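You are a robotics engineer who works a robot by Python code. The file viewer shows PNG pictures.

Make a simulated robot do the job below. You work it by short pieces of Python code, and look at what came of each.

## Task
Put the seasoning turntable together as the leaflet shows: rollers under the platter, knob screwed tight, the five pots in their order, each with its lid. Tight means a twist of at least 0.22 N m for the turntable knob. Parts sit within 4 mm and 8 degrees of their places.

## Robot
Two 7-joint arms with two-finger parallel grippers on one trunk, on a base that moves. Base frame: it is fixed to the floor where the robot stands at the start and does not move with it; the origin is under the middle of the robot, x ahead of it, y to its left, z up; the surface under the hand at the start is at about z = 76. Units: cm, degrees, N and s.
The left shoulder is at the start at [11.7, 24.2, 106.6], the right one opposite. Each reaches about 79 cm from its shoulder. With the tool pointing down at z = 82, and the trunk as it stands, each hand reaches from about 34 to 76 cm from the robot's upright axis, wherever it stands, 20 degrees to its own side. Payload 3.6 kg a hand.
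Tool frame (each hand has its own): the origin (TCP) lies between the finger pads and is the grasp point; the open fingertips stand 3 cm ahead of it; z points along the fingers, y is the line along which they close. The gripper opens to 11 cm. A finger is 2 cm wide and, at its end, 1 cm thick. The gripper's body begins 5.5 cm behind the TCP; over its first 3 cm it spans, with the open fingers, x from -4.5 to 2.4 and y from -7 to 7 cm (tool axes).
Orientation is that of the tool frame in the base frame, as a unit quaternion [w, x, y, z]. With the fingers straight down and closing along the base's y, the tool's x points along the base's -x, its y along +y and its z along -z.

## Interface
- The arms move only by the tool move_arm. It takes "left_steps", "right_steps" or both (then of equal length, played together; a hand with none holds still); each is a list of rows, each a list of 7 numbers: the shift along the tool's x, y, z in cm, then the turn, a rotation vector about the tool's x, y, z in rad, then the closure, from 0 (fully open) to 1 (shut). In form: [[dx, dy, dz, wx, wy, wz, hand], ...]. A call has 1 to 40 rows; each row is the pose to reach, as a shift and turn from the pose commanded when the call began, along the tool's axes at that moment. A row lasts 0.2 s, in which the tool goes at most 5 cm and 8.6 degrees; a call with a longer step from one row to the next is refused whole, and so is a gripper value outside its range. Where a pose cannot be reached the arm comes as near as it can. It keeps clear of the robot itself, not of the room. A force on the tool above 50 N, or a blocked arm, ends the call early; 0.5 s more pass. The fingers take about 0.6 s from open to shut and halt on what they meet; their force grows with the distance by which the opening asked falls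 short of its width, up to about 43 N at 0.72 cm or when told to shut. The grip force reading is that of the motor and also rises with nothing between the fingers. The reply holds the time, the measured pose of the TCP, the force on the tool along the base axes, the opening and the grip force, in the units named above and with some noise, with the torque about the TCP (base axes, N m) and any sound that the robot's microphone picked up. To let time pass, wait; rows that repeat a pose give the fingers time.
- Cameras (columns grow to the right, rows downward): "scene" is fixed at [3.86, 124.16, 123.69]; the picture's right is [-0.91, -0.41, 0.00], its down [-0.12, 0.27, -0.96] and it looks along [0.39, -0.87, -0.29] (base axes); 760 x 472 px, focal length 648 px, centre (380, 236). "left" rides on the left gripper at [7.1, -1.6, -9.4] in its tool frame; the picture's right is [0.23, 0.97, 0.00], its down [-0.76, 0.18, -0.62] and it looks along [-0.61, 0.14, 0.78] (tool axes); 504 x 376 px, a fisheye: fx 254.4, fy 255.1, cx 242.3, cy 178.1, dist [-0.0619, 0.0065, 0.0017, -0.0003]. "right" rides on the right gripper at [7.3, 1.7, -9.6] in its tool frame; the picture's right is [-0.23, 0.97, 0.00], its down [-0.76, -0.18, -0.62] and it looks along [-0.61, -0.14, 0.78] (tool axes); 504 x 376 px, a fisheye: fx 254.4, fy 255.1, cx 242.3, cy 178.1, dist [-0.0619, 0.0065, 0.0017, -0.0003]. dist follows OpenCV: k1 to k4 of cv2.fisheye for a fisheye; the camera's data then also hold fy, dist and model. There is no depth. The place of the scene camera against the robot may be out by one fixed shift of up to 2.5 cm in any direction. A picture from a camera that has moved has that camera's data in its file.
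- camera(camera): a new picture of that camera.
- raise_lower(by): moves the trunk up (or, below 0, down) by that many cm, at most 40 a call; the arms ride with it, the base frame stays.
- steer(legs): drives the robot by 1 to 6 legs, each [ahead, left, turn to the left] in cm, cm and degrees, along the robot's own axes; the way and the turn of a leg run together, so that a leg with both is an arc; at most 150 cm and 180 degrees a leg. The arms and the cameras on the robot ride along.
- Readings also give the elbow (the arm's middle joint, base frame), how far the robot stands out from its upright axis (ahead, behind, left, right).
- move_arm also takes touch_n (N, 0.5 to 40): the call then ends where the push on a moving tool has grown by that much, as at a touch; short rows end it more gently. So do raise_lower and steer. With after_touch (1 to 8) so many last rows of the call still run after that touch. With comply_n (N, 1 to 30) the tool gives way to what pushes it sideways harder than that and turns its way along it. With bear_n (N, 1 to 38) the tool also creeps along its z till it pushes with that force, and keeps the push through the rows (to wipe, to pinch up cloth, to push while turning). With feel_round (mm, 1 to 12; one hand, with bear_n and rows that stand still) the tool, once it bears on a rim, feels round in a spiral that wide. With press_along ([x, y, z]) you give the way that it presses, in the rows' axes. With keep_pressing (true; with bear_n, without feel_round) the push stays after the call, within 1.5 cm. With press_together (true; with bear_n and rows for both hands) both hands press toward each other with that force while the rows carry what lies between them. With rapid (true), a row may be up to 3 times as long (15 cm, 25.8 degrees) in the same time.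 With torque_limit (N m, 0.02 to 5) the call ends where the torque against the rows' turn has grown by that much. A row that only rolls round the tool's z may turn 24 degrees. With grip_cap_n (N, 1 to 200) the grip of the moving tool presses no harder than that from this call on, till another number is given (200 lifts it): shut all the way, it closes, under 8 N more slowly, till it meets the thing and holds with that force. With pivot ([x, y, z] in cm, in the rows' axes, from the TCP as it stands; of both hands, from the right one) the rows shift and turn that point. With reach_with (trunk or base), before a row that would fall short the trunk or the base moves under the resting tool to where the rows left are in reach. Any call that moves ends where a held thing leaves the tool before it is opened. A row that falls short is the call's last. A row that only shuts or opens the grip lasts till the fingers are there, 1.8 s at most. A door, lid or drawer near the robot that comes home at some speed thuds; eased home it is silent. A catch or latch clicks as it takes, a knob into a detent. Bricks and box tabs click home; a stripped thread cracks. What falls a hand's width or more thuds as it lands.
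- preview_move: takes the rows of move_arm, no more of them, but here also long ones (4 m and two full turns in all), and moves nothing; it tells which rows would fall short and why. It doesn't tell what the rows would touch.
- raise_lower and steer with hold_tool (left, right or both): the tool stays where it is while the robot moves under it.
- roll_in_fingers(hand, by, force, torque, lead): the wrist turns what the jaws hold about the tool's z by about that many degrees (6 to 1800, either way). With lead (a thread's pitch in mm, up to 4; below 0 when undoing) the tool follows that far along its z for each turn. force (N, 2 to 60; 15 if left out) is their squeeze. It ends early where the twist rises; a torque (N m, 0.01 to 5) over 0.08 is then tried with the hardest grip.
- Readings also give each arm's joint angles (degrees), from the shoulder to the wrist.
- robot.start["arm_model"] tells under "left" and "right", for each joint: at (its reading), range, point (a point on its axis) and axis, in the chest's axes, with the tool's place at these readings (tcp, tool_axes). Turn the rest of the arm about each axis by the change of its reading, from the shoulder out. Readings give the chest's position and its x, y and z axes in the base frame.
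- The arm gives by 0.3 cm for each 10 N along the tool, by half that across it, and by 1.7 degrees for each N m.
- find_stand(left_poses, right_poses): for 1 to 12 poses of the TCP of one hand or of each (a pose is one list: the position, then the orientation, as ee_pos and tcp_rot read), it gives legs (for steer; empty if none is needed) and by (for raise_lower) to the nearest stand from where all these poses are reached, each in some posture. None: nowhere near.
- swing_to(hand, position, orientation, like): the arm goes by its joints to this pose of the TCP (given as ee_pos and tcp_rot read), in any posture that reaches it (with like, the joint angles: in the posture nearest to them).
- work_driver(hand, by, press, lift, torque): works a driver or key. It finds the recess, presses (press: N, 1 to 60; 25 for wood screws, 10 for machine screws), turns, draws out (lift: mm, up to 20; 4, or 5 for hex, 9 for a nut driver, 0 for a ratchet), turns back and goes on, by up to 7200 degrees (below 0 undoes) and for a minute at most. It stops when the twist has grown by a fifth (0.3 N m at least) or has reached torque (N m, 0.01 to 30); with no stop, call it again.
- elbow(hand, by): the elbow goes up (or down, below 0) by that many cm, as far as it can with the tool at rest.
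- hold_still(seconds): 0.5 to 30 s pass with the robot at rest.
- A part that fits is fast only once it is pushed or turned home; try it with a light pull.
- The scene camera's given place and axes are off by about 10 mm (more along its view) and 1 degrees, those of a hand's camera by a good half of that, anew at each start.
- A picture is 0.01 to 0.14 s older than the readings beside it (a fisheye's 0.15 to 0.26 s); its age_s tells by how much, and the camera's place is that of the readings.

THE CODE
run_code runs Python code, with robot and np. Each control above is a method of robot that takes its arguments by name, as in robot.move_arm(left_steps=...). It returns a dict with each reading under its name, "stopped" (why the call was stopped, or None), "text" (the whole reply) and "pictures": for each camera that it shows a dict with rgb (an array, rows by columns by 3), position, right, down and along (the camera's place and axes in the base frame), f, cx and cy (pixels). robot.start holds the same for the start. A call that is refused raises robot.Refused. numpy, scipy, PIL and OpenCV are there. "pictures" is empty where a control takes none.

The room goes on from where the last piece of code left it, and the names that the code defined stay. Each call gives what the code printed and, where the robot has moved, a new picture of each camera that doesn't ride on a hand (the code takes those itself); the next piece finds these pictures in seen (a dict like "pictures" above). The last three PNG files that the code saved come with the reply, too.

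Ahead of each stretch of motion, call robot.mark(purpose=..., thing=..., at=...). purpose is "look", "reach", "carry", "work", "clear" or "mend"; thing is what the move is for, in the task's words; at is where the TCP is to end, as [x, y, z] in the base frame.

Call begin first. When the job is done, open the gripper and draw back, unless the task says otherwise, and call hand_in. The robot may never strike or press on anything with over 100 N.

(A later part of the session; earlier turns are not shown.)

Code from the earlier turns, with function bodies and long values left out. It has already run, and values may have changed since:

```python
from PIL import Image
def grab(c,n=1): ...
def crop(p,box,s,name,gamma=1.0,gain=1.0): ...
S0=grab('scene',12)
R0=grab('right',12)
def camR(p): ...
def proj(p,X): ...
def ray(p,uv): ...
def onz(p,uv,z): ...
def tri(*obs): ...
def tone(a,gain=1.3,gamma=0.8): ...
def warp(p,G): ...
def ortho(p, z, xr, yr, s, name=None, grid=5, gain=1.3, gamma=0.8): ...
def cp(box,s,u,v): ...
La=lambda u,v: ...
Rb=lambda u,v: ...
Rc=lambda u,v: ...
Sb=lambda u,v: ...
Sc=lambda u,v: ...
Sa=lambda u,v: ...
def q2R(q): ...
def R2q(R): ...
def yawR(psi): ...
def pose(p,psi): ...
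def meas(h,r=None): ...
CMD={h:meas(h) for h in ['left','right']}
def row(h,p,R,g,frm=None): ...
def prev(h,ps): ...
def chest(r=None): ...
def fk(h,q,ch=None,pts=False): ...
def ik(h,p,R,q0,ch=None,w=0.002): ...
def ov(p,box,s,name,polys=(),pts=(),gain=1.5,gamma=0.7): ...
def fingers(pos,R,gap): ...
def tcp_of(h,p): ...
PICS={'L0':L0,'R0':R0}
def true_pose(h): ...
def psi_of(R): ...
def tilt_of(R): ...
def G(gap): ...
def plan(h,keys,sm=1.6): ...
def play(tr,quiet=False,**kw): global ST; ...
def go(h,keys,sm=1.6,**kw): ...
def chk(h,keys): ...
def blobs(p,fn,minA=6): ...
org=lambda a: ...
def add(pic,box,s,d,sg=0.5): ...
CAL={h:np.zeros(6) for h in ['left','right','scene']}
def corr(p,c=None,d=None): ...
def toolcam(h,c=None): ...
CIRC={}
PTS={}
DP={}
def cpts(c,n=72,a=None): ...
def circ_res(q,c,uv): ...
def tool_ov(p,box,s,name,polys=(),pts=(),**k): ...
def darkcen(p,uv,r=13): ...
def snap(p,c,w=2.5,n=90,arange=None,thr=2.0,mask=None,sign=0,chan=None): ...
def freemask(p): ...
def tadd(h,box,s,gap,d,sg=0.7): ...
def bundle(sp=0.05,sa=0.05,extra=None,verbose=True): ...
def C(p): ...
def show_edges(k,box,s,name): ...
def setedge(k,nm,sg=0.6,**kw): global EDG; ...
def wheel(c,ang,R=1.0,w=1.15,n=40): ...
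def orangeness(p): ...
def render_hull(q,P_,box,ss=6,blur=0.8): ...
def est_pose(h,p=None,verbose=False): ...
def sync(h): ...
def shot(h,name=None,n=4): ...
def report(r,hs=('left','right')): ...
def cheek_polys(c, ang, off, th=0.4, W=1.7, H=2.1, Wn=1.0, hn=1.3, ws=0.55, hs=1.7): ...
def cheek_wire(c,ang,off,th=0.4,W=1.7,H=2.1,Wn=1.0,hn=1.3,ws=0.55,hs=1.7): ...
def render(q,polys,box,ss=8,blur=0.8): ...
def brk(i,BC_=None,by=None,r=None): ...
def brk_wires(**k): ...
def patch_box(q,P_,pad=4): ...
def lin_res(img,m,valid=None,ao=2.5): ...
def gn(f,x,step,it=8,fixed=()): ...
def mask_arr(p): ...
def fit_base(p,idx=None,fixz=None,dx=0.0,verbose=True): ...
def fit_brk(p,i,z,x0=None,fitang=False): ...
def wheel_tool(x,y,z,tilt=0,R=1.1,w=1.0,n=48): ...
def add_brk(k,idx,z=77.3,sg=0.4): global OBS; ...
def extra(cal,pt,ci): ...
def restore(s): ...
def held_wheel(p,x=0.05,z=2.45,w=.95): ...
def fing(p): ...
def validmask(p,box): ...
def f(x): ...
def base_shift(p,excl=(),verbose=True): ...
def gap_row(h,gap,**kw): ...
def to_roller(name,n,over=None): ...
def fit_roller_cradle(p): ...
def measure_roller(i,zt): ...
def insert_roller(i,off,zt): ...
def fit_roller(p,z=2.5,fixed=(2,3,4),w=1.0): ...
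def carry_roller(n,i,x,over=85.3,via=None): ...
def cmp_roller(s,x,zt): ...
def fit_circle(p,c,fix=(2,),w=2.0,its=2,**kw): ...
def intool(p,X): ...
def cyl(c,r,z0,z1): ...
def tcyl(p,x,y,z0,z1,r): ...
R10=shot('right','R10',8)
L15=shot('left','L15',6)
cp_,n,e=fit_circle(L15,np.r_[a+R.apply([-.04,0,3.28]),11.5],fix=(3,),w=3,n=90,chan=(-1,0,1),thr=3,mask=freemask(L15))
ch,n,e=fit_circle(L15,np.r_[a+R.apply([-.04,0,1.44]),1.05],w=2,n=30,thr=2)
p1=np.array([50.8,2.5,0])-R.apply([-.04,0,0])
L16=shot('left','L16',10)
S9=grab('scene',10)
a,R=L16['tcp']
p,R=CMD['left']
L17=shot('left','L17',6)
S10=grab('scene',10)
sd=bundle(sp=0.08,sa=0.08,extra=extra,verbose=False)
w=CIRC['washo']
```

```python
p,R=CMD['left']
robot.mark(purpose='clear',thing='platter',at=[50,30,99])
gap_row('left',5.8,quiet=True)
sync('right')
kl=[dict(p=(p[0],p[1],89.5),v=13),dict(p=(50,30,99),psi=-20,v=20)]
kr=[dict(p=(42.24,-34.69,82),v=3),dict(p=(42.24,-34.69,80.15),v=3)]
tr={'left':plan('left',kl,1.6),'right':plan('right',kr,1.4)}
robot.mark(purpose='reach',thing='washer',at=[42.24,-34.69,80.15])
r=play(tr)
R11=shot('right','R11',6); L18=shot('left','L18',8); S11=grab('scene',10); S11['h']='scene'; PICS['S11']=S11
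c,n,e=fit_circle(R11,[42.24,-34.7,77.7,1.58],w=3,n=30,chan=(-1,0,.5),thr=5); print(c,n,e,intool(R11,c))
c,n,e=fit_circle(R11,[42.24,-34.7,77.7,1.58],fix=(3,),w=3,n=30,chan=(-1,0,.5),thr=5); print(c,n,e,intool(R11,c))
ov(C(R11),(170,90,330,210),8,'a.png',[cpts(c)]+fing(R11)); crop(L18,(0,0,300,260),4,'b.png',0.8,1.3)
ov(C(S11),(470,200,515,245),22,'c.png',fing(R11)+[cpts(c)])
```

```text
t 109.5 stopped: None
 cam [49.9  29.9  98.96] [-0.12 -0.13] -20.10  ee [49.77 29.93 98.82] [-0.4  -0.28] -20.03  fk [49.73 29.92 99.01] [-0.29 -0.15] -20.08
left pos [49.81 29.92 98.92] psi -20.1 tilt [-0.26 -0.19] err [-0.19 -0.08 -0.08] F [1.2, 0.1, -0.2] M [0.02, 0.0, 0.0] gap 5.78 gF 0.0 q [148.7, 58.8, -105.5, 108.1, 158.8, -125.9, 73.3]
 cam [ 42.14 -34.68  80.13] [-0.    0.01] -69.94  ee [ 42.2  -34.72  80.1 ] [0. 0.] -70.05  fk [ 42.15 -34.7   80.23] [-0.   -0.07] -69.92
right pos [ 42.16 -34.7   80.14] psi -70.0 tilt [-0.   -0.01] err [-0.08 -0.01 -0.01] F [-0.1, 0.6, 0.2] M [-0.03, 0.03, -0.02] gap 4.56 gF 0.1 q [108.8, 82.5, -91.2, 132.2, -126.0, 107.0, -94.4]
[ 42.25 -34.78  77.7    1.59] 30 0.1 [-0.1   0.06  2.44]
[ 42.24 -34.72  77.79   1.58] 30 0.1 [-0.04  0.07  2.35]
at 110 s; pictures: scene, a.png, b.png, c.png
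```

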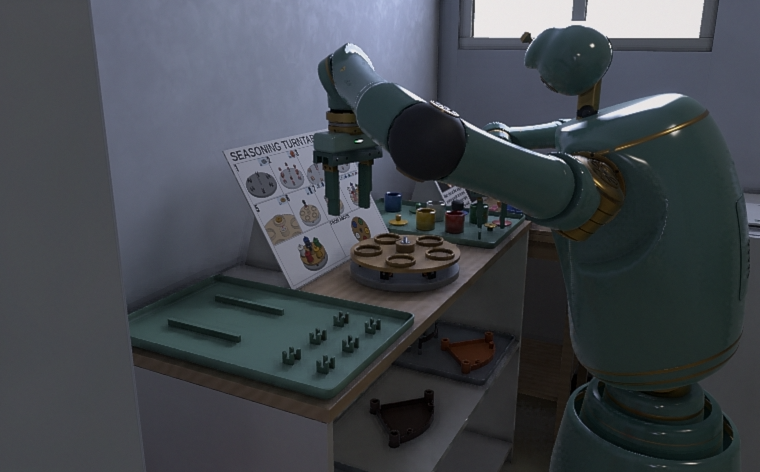

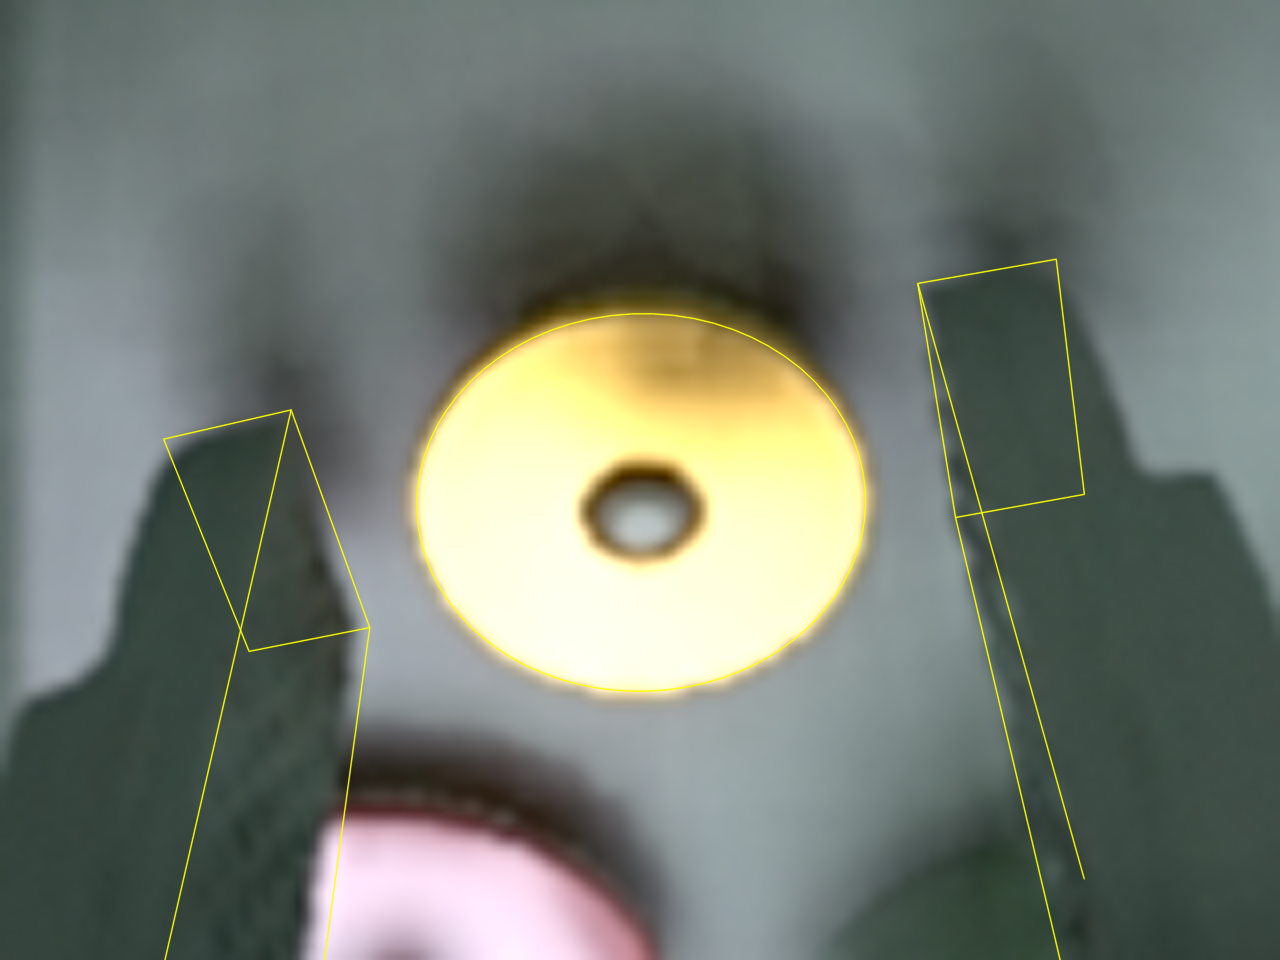

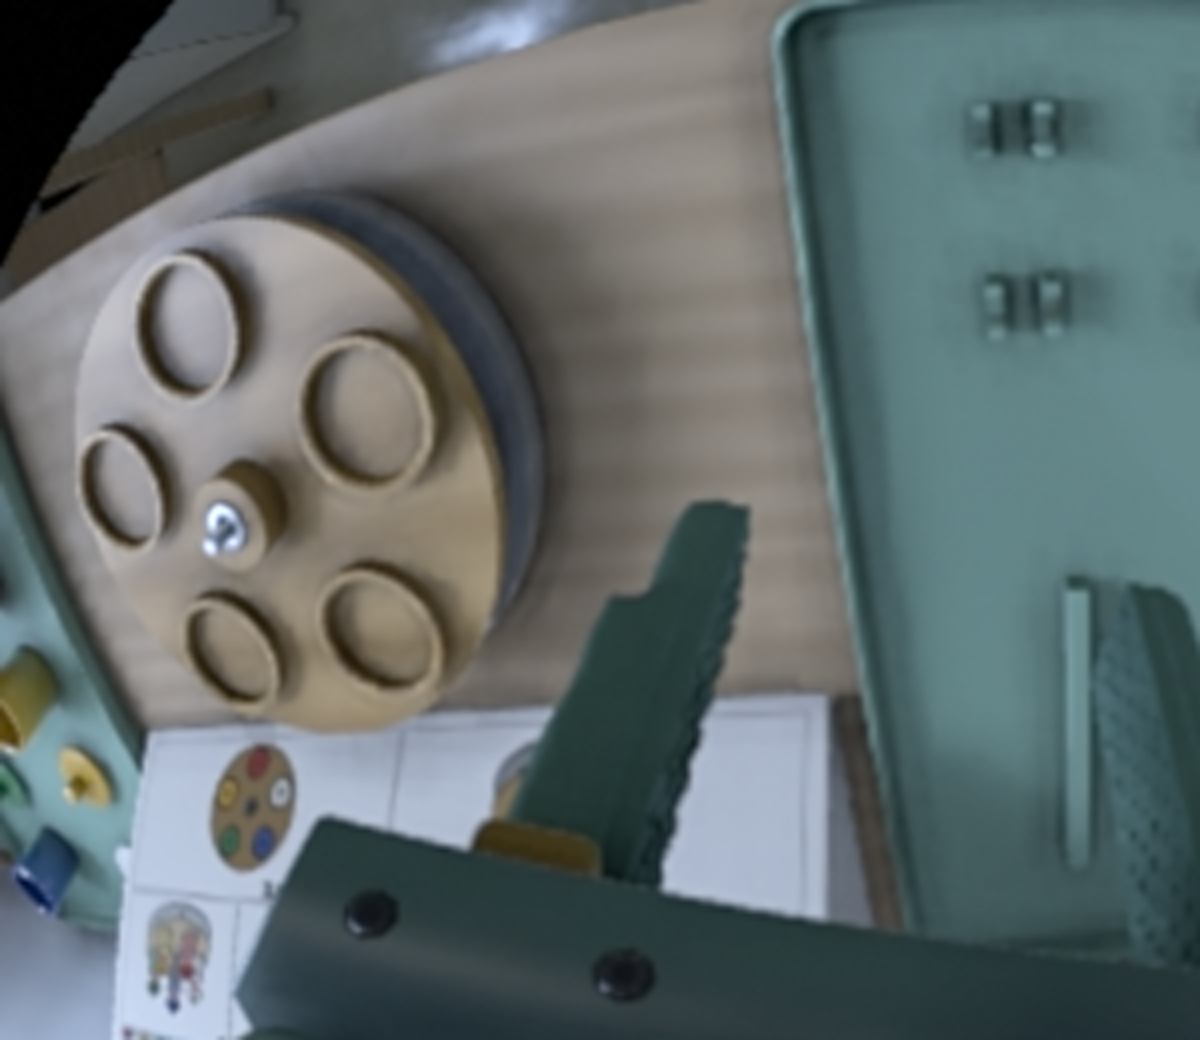

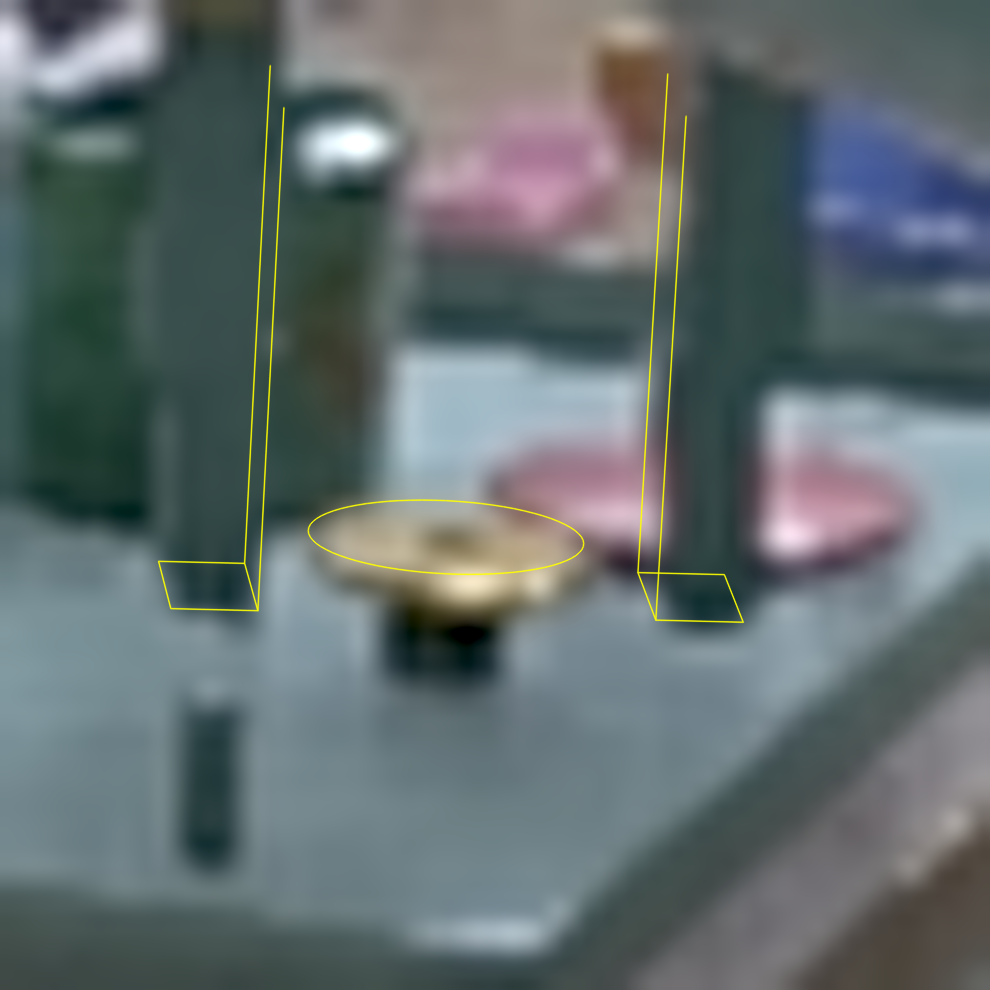

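```python
p,R=CMD['right']
r=play({'right':[(p,R,1.0)]},grip_cap_n=25)
assert 2.7<r['right_finger_gap']<3.3
robot.mark(purpose='carry',thing='washer',at=[50.8,2.48,85.5])
r=go('right',[dict(p=p+[0,0,4],v=10),dict(p=(44.5,-23,88.3),psi=-55,v=20),dict(p=(50.8,2.48,88.3),psi=-20,v=20),dict(p=(50.8,2.48,87.3),v=5)],sm=1.6)
R12=shot('right','R12',8); L19=shot('left','L19',8); S12=grab('scene',12); S12['h']='scene'; PICS['S12']=S12
a,R=R12['tcp']
cw,n,e=fit_circle(R12,np.r_[a+R.apply([-.05,0,2.4]),1.58],w=3,n=30,chan=(-1,-1,0),thr=5); print(cw,n,e,intool(R12,cw))
cpl,n,e=fit_circle(R12,[50.8,2.48,80.67,11.52],fix=(3,),w=3,n=120,thr=3,mask=freemask(R12)); print('platter',cpl,n,e,intool(R12,cpl))
ov(C(R12),(80,0,440,270),4,'a.png',[cpts(cw),cpts(cpl)]+[(w,(0,255,255)) for w in cyl(cpl,.4,cpl[2]+2,cpl[2]+3.18)+[cpts([cpl[0],cpl[1],cpl[2]+1.84,2.0])]])
crop(R12,(205,85,295,190),12,'b.png',0.7,1.3)
ov(C(S12),(385,212,425,260),22,'c.png',[cpts(cw)]+[(w,(0,255,255)) for w in cyl((50.78,2.44),.4,82.7,83.85)])
```

```text
t 110.5 stopped: None
 cam [ 42.17 -34.7   80.11] [-0.1   0.01] -69.96  ee [ 42.23 -34.74  80.08] [-0.16 -0.03] -70.05  fk [ 42.2  -34.76  80.28] [-0.06 -0.02] -70.07
right pos [ 42.2  -34.73  80.14] psi -70.0 tilt [-0.11 -0.01] err [-0.04 -0.04 -0.01] F [-0.7, 0.1, -0.5] M [0.0, 0.04, -0.03] gap 3.1 gF 24.8 q [108.8, 82.5, -91.1, 132.0, -125.9, 107.1, -94.5]
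{'left_mean force': [0.26, 0.08, -0.09], 'right_mean force': [0.31, 0.21, -0.11]}
t 113.9 stopped: None
 cam [50.73  2.5  87.3 ] [0.2  0.12] -19.97  ee [50.75  2.66 87.34] [0.02 0.11] -19.92  fk [50.88  2.59 87.28] [0.13 0.09] -19.99
right pos [50.77  2.58 87.31] psi -20.0 tilt [0.11 0.11] err [-0.03  0.1   0.01] F [0.4, 0.5, -1.0] M [0.03, 0.01, 0.03] gap 3.1 gF 24.9 q [118.9, 8.4, -89.7, 93.1, -117.4, 110.9, -111.2]
[50.81  2.52 84.91  1.61] 24 0.21 [-0.05 -0.05  2.4 ]
platter [50.9   2.32 80.49 11.52] 54 0.12 [-0.2  -0.22  6.82]
at 114 s; pictures: scene, a.png, b.png, c.png
```

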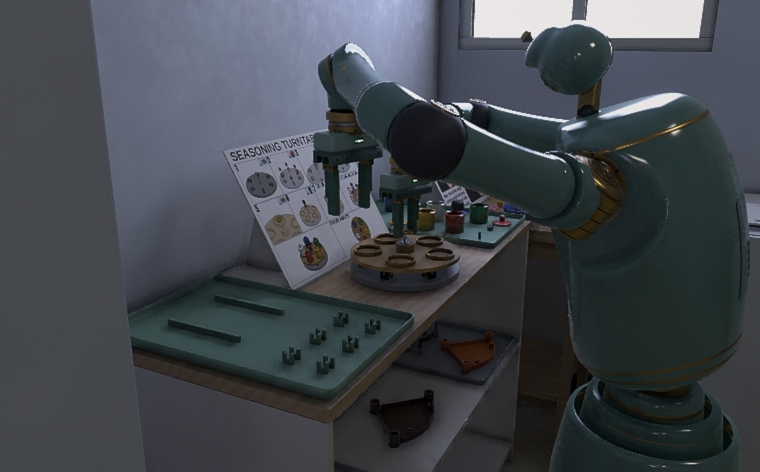

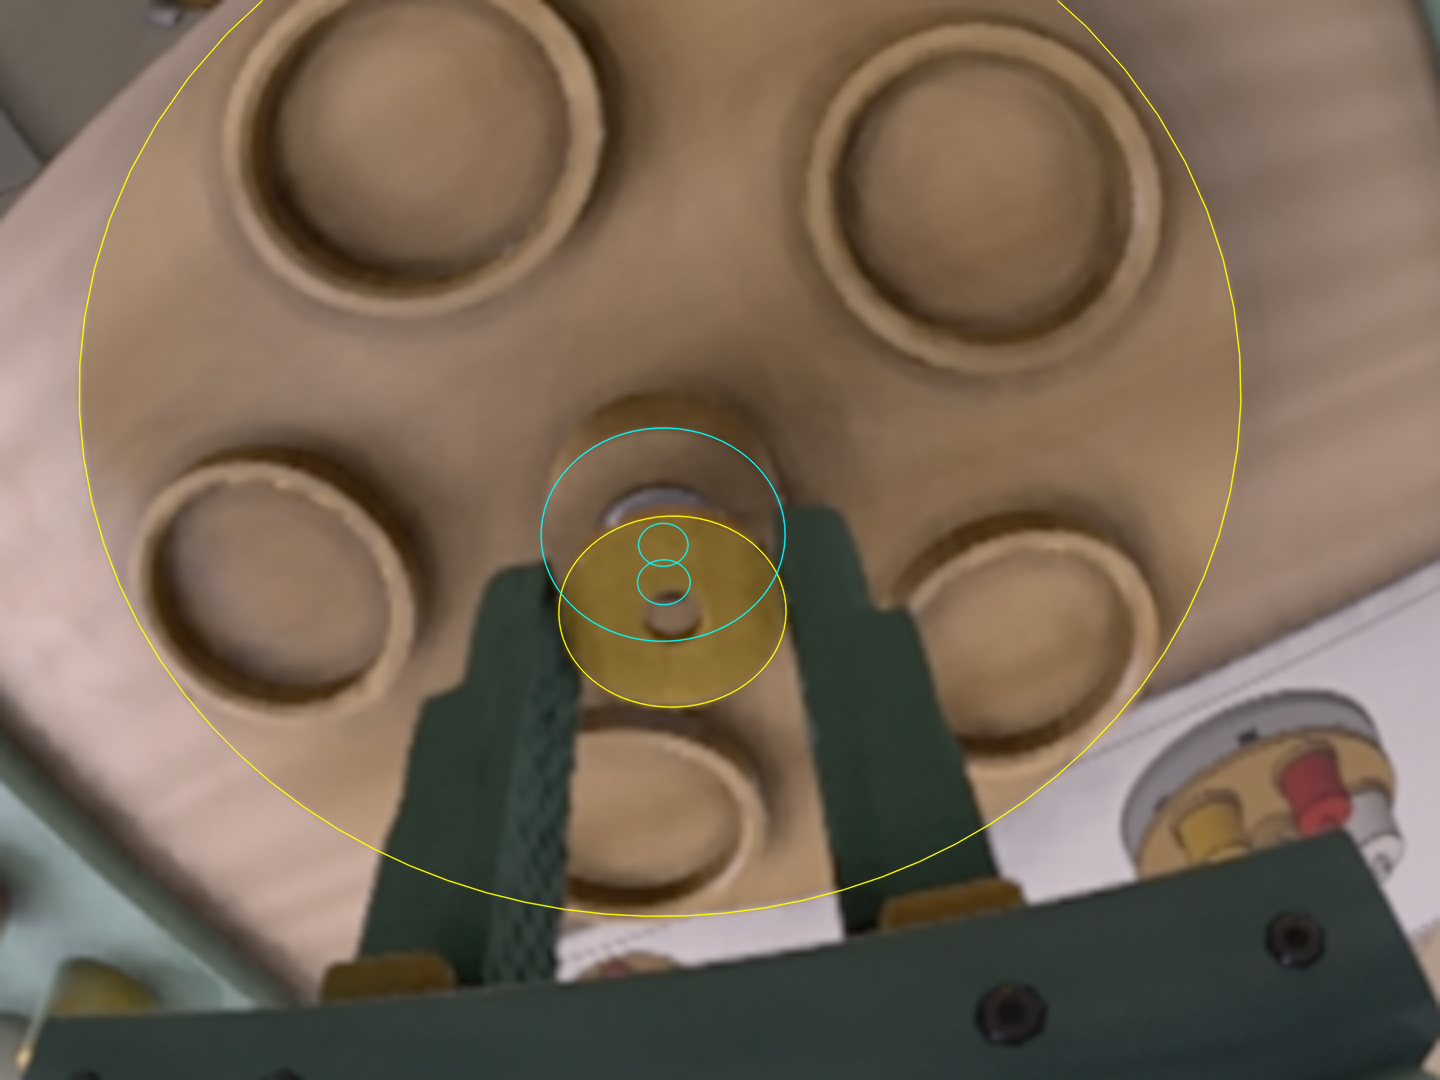

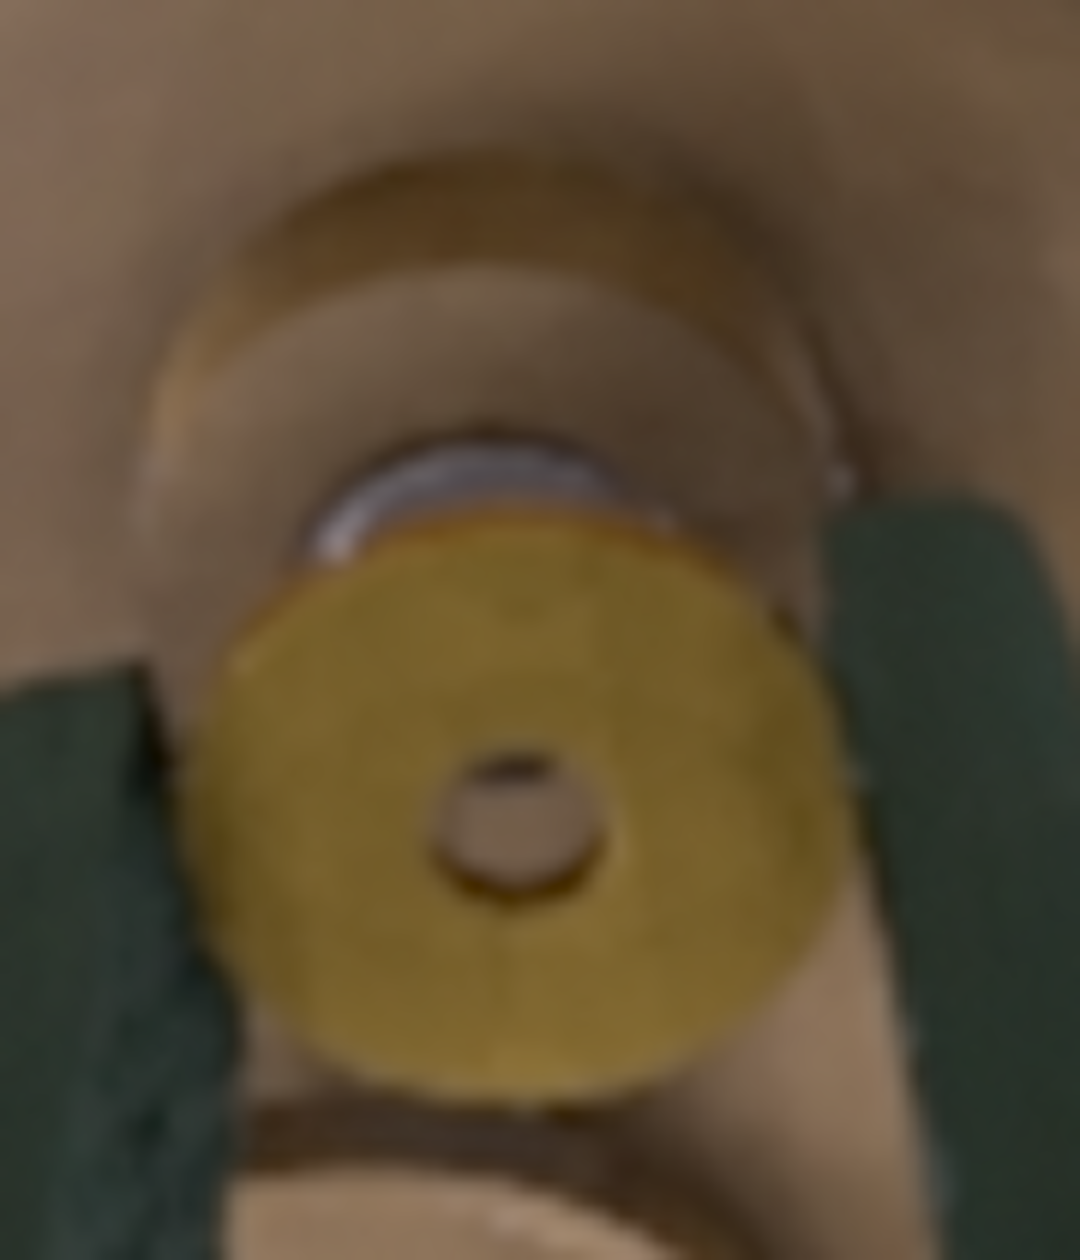

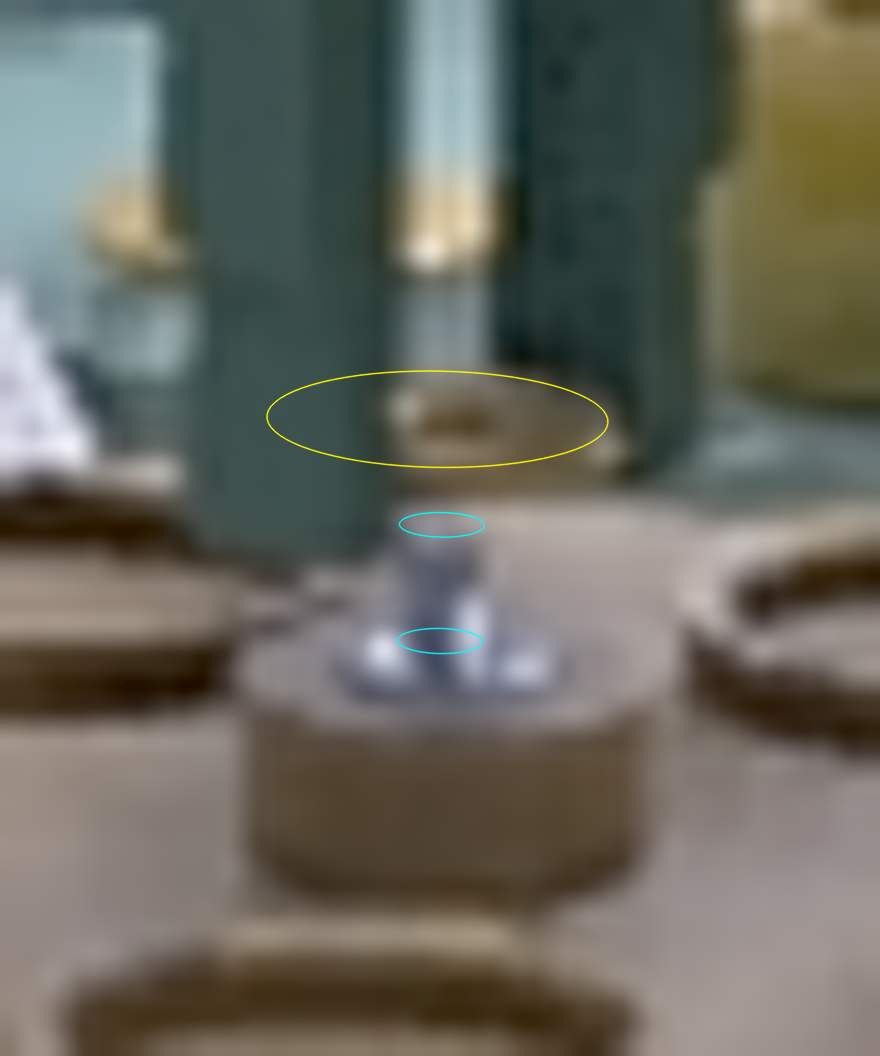

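```python
p,R=CMD['right']; p1=p+R.apply([-0.2,-0.11,0])
r=go('right',[dict(p=(p1[0],p1[1],86.78),t=0.3)],sm=1.0)
R13=shot('right','R13',12); L20=shot('left','L20',10); S13=grab('scene',14); S13['h']='scene'
a,R=R13['tcp']
cw,n,e=fit_circle(R13,np.r_[a+R.apply([-.05,-.05,2.4]),1.6],w=2,n=30,chan=(-1,-1,0),thr=5); print(cw,n,e,intool(R13,cw))
cpl,n,e=fit_circle(R13,[50.8,2.48,80.6,11.52],fix=(3,),w=3,n=120,thr=3,mask=freemask(R13)); print('platter',cpl,n,e,intool(R13,cpl))
ov(C(R13),(225,125,272,175),22,'a.png',[cpts(np.r_[cw[:3],.45]),cpts(np.r_[cw[:2],cw[2]-.3,.45]),(cpts([cw[0],cw[1],83.85,.34]),(0,255,255))],gain=2.2)
crop(S13,(385,212,425,260),20,'b.png',0.7,1.6)
u=proj(C(L20),[50.8,2.45,83.5]).astype(int)
ov(C(L20),(u[0]-22,u[1]-22,u[0]+22,u[1]+22),20,'c.png',[cpts(cw),(cpts([cw[0],cw[1],82.52,2.0]),(0,255,255))])
```

```text
t 115.0 stopped: None
 cam [50.88  2.31 86.84] [0.16 0.2 ] -19.93  ee [50.88  2.51 86.71] [0.02 0.11] -19.92  fk [50.88  2.54 86.91] [0.18 0.13] -19.92
right pos [50.88  2.44 86.81] psi -19.9 tilt [0.11 0.15] err [-0.07  0.13  0.03] F [-0.7, 0.6, -0.8] M [-0.01, -0.01, -0.02] gap 3.1 gF 24.9 q [118.0, 8.7, -89.0, 93.4, -118.8, 111.7, -111.6]
[50.91  2.37 84.41  1.61] 23 0.17 [-0.05 -0.06  2.4 ]
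platter [50.83  2.43 80.56 11.52] 42 0.1 [ 0.05 -0.05  6.24]
at 115 s; pictures: scene, a.png, b.png, c.png
```

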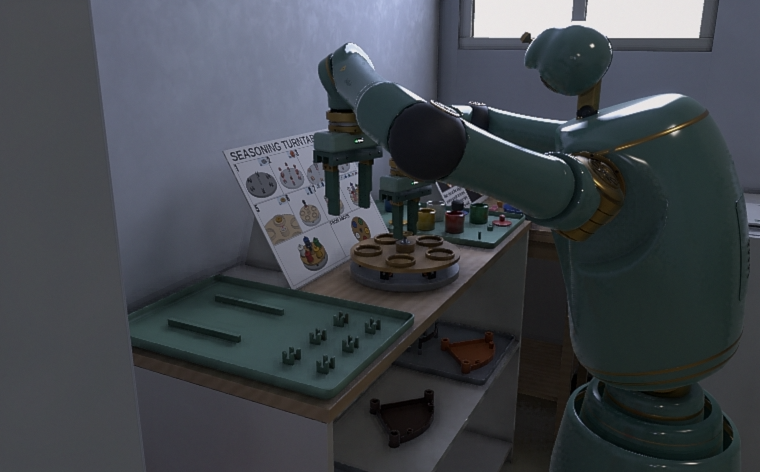

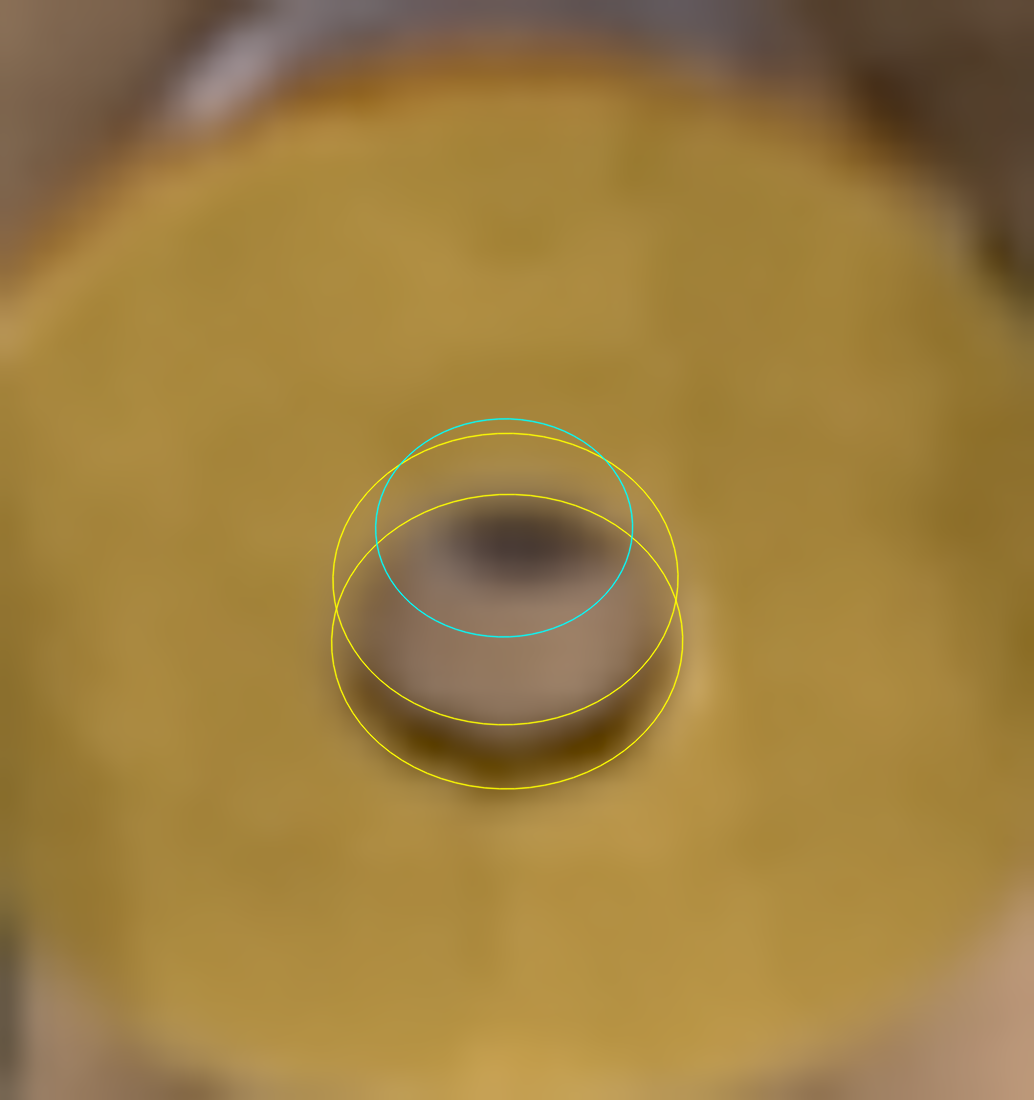

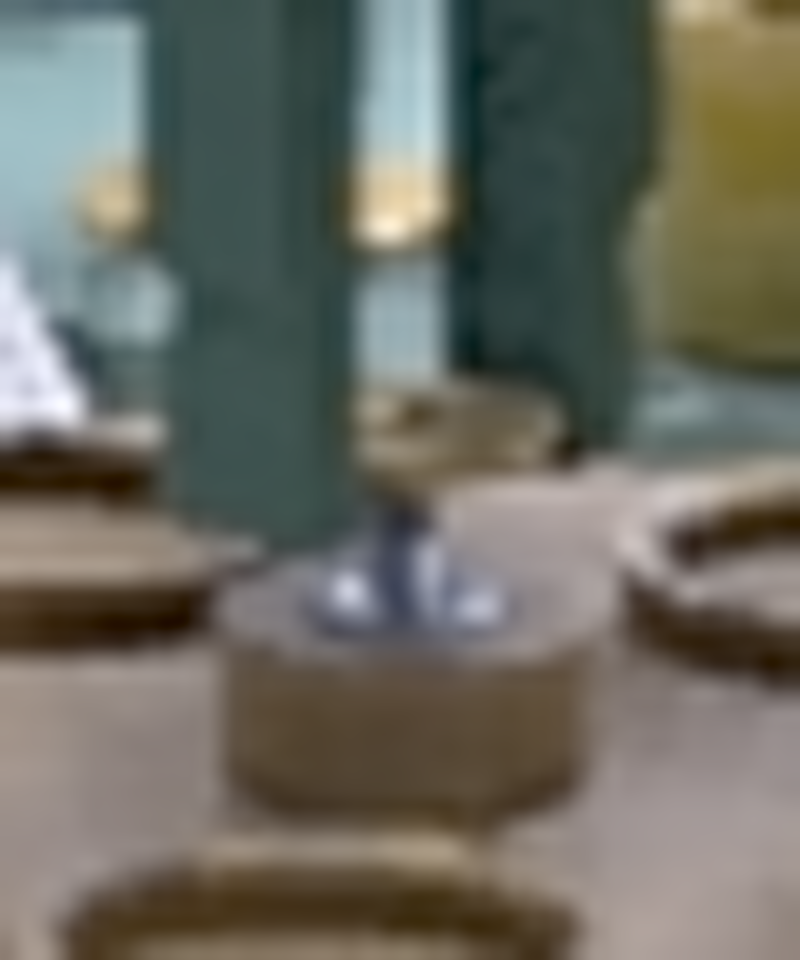

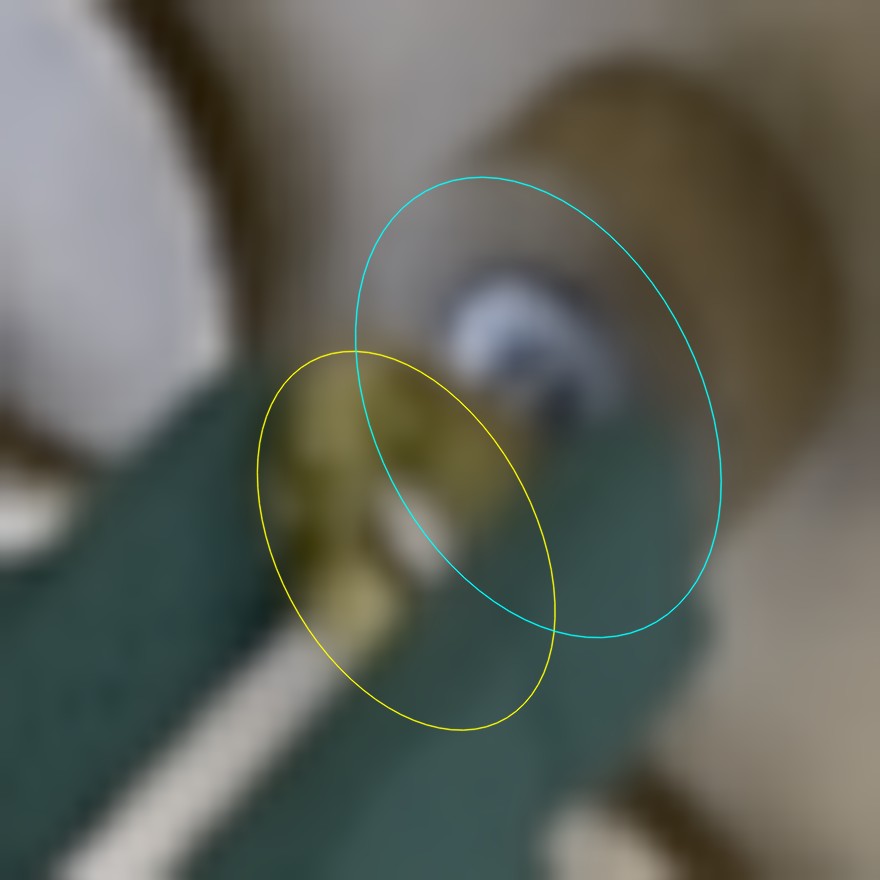

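```python
p,R=CMD['right']; p1=p+R.apply([0.05,0.02,0])
r=go('right',[dict(p=(p1[0],p1[1],p[2]-.12),t=0.2),dict(p=(p1[0],p1[1],85.1),v=1.0)],sm=1.0,touch_n=4)
R14=shot('right','R14',6); S14=grab('scene',10); S14['h']='scene'
crop(R14,(195,85,305,190),10,'a.png',0.7,1.5); crop(S14,(385,212,425,260),20,'b.png',0.7,1.6)
```

```text
t 117.3 stopped: stopped in row 9 (right hand): the force on the tool changed by as much as was asked; the commanded pose now lies on the row's line, as far along as the tool got
 cam [50.73  2.43 85.59] [0.15 0.2 ] -19.99  ee [50.9   2.48 85.61] [0.13 0.09] -19.92  fk [50.83  2.51 85.67] [0.1  0.18] -19.97
right pos [50.82  2.47 85.62] psi -20.0 tilt [0.13 0.16] err [-0.09  0.12  0.52] F [0.9, 1.0, -0.4] M [0.05, -0.04, 0.02] gap 3.1 gF 24.6 q [116.7, 8.9, -89.7, 94.0, -119.4, 110.4, -110.6]
{'stopped in row 9 (right hand)': "the force on the tool changed by as much as was asked; the commanded pose now lies on the row's line, as far along as the tool got"}
at 117 s; pictures: scene, a.png, b.png
```

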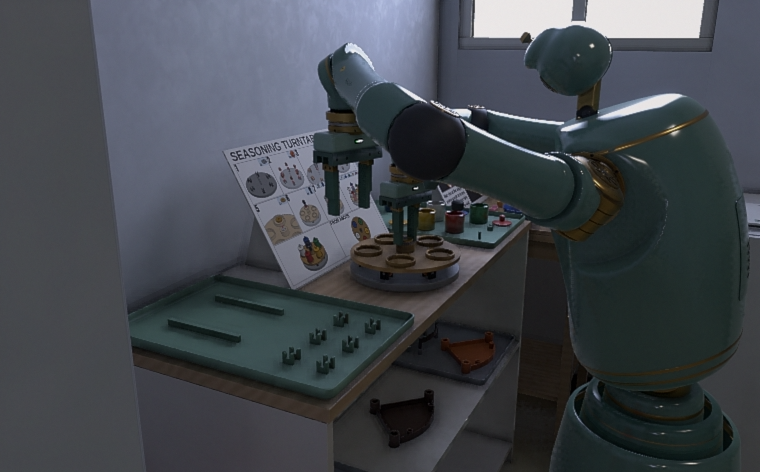

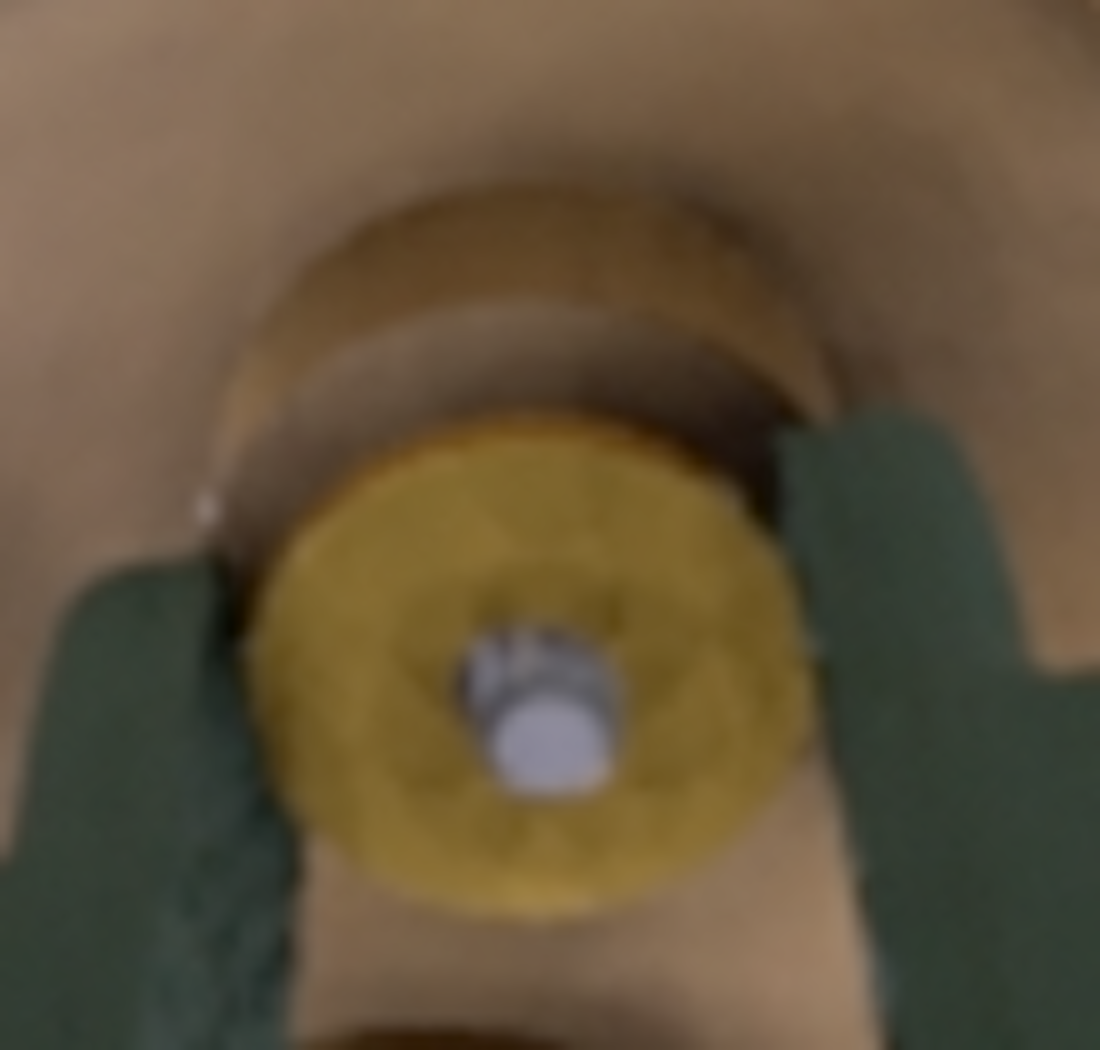

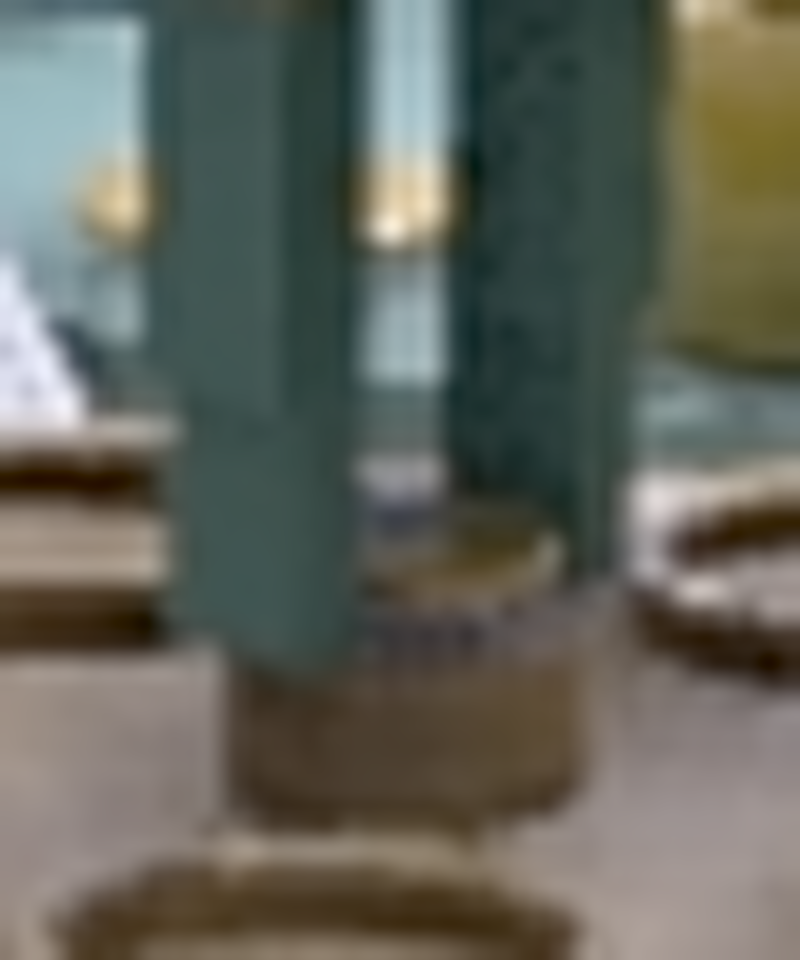

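```python
X,e=tri((C(R0),cp((140,120),18,385,595)),(C(R10),cp((325,140),12,532,868)),(C(S0),cp((340,175),7,826,187))); print(X,e)
KN=X.copy()
def knob_w(c,zt,z0=76.2): return [cpts([c[0],c[1],zt,1.1]),cpts([c[0],c[1],zt-.4,1.5]),cpts([c[0],c[1],zt-2.2,1.5]),cpts([c[0],c[1],z0,1.1]),cpts([c[0],c[1],z0+1.5,1.1])]
ov(C(R10),(325,140,400,235),11,'a.png',knob_w(X,X[2]),gain=2); ov(C(R0),(140,120,190,170),18,'b.png',knob_w(X,X[2]),gain=2); ov(C(S11),(440,190,480,240),20,'c.png',knob_w(X,X[2]),gain=2)
```

```text
[ 52.59 -39.18  81.83] [[-0.3, -0.3], [-1.7, -1.6], [-0.7, -0.6]]
at 117 s; pictures: a.png, b.png, c.png
```

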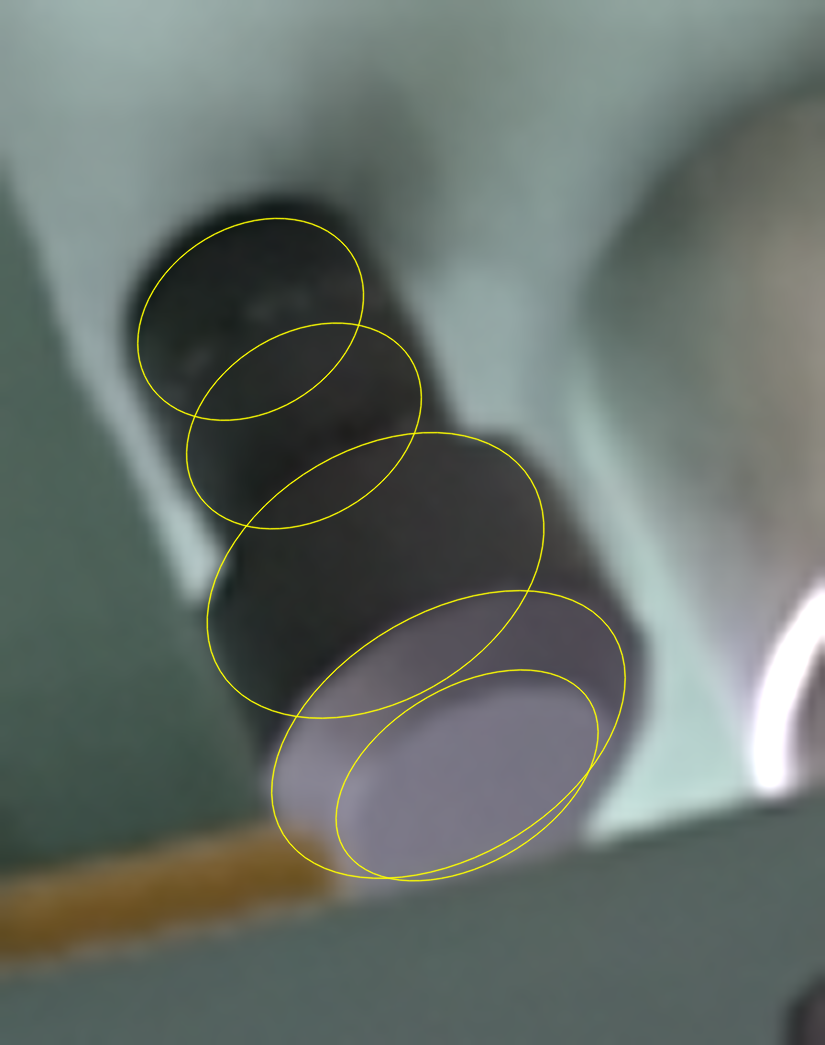

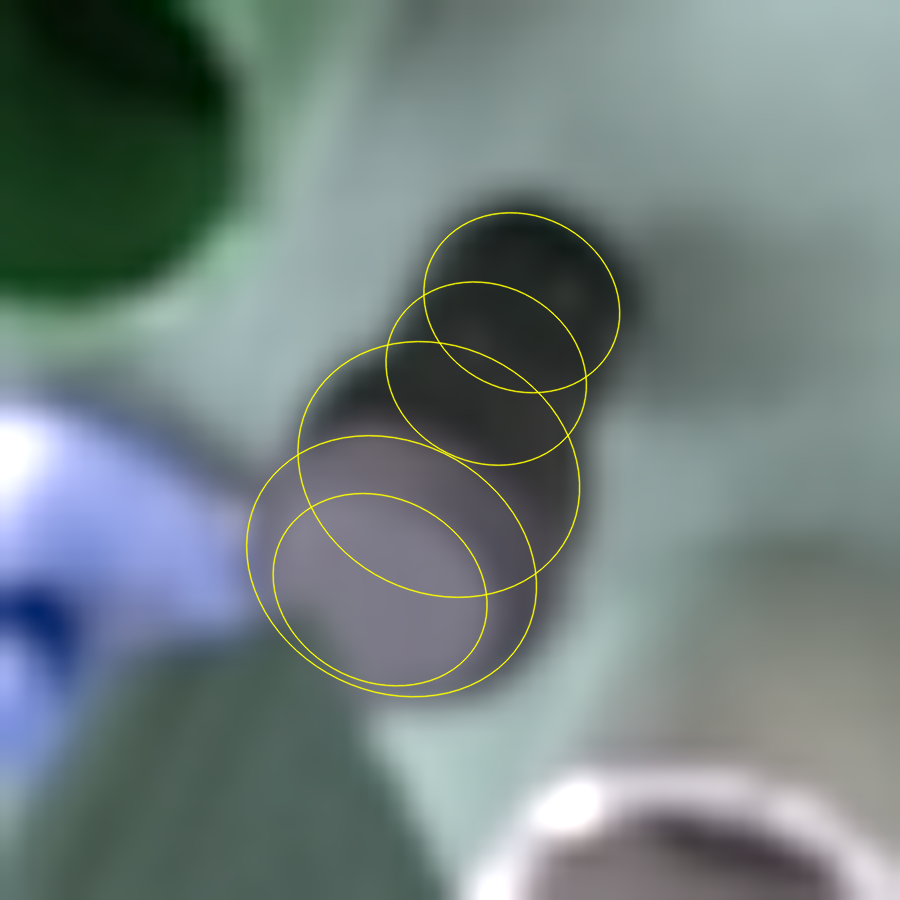

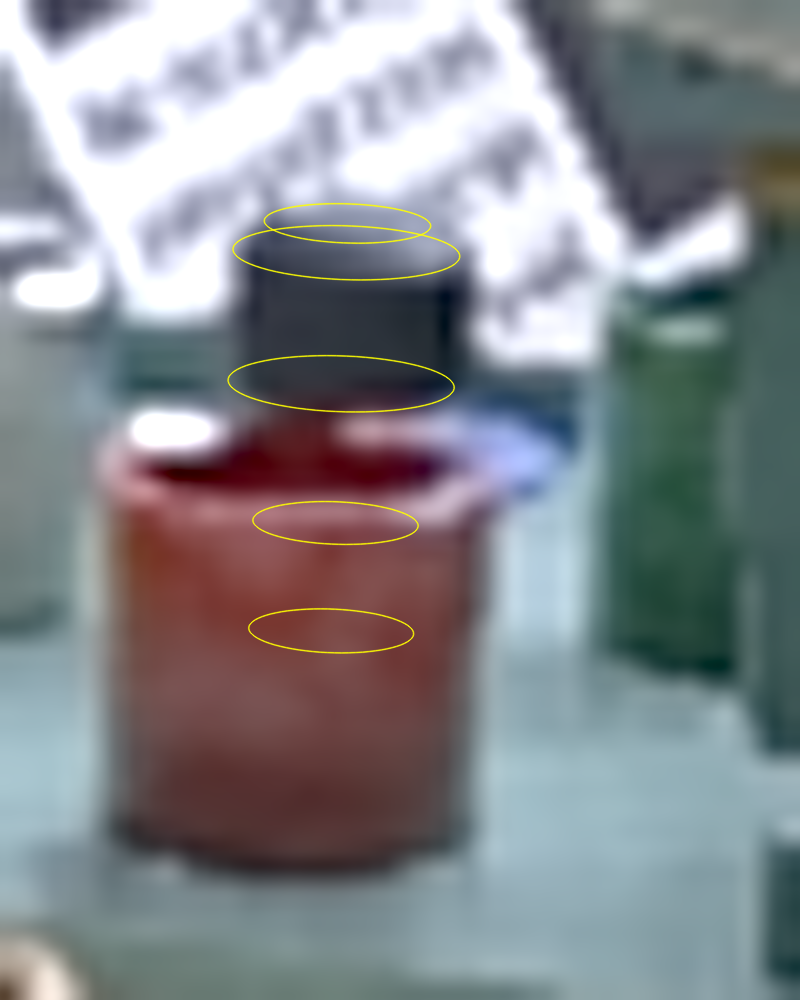

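```python
a=ortho(C(R0),81.0,(36,80),(-52,-20),28,None,grid=2); b=ortho(C(R0),77.0,(36,80),(-52,-20),28,None,grid=2)
Image.fromarray(a).save('a.png'); Image.fromarray(b).save('b.png')
ortho(C(R10),81.0,(36,80),(-52,-20),28,'c.png',grid=2)
```

```text
at 117 s; pictures: a.png, b.png, c.png
```

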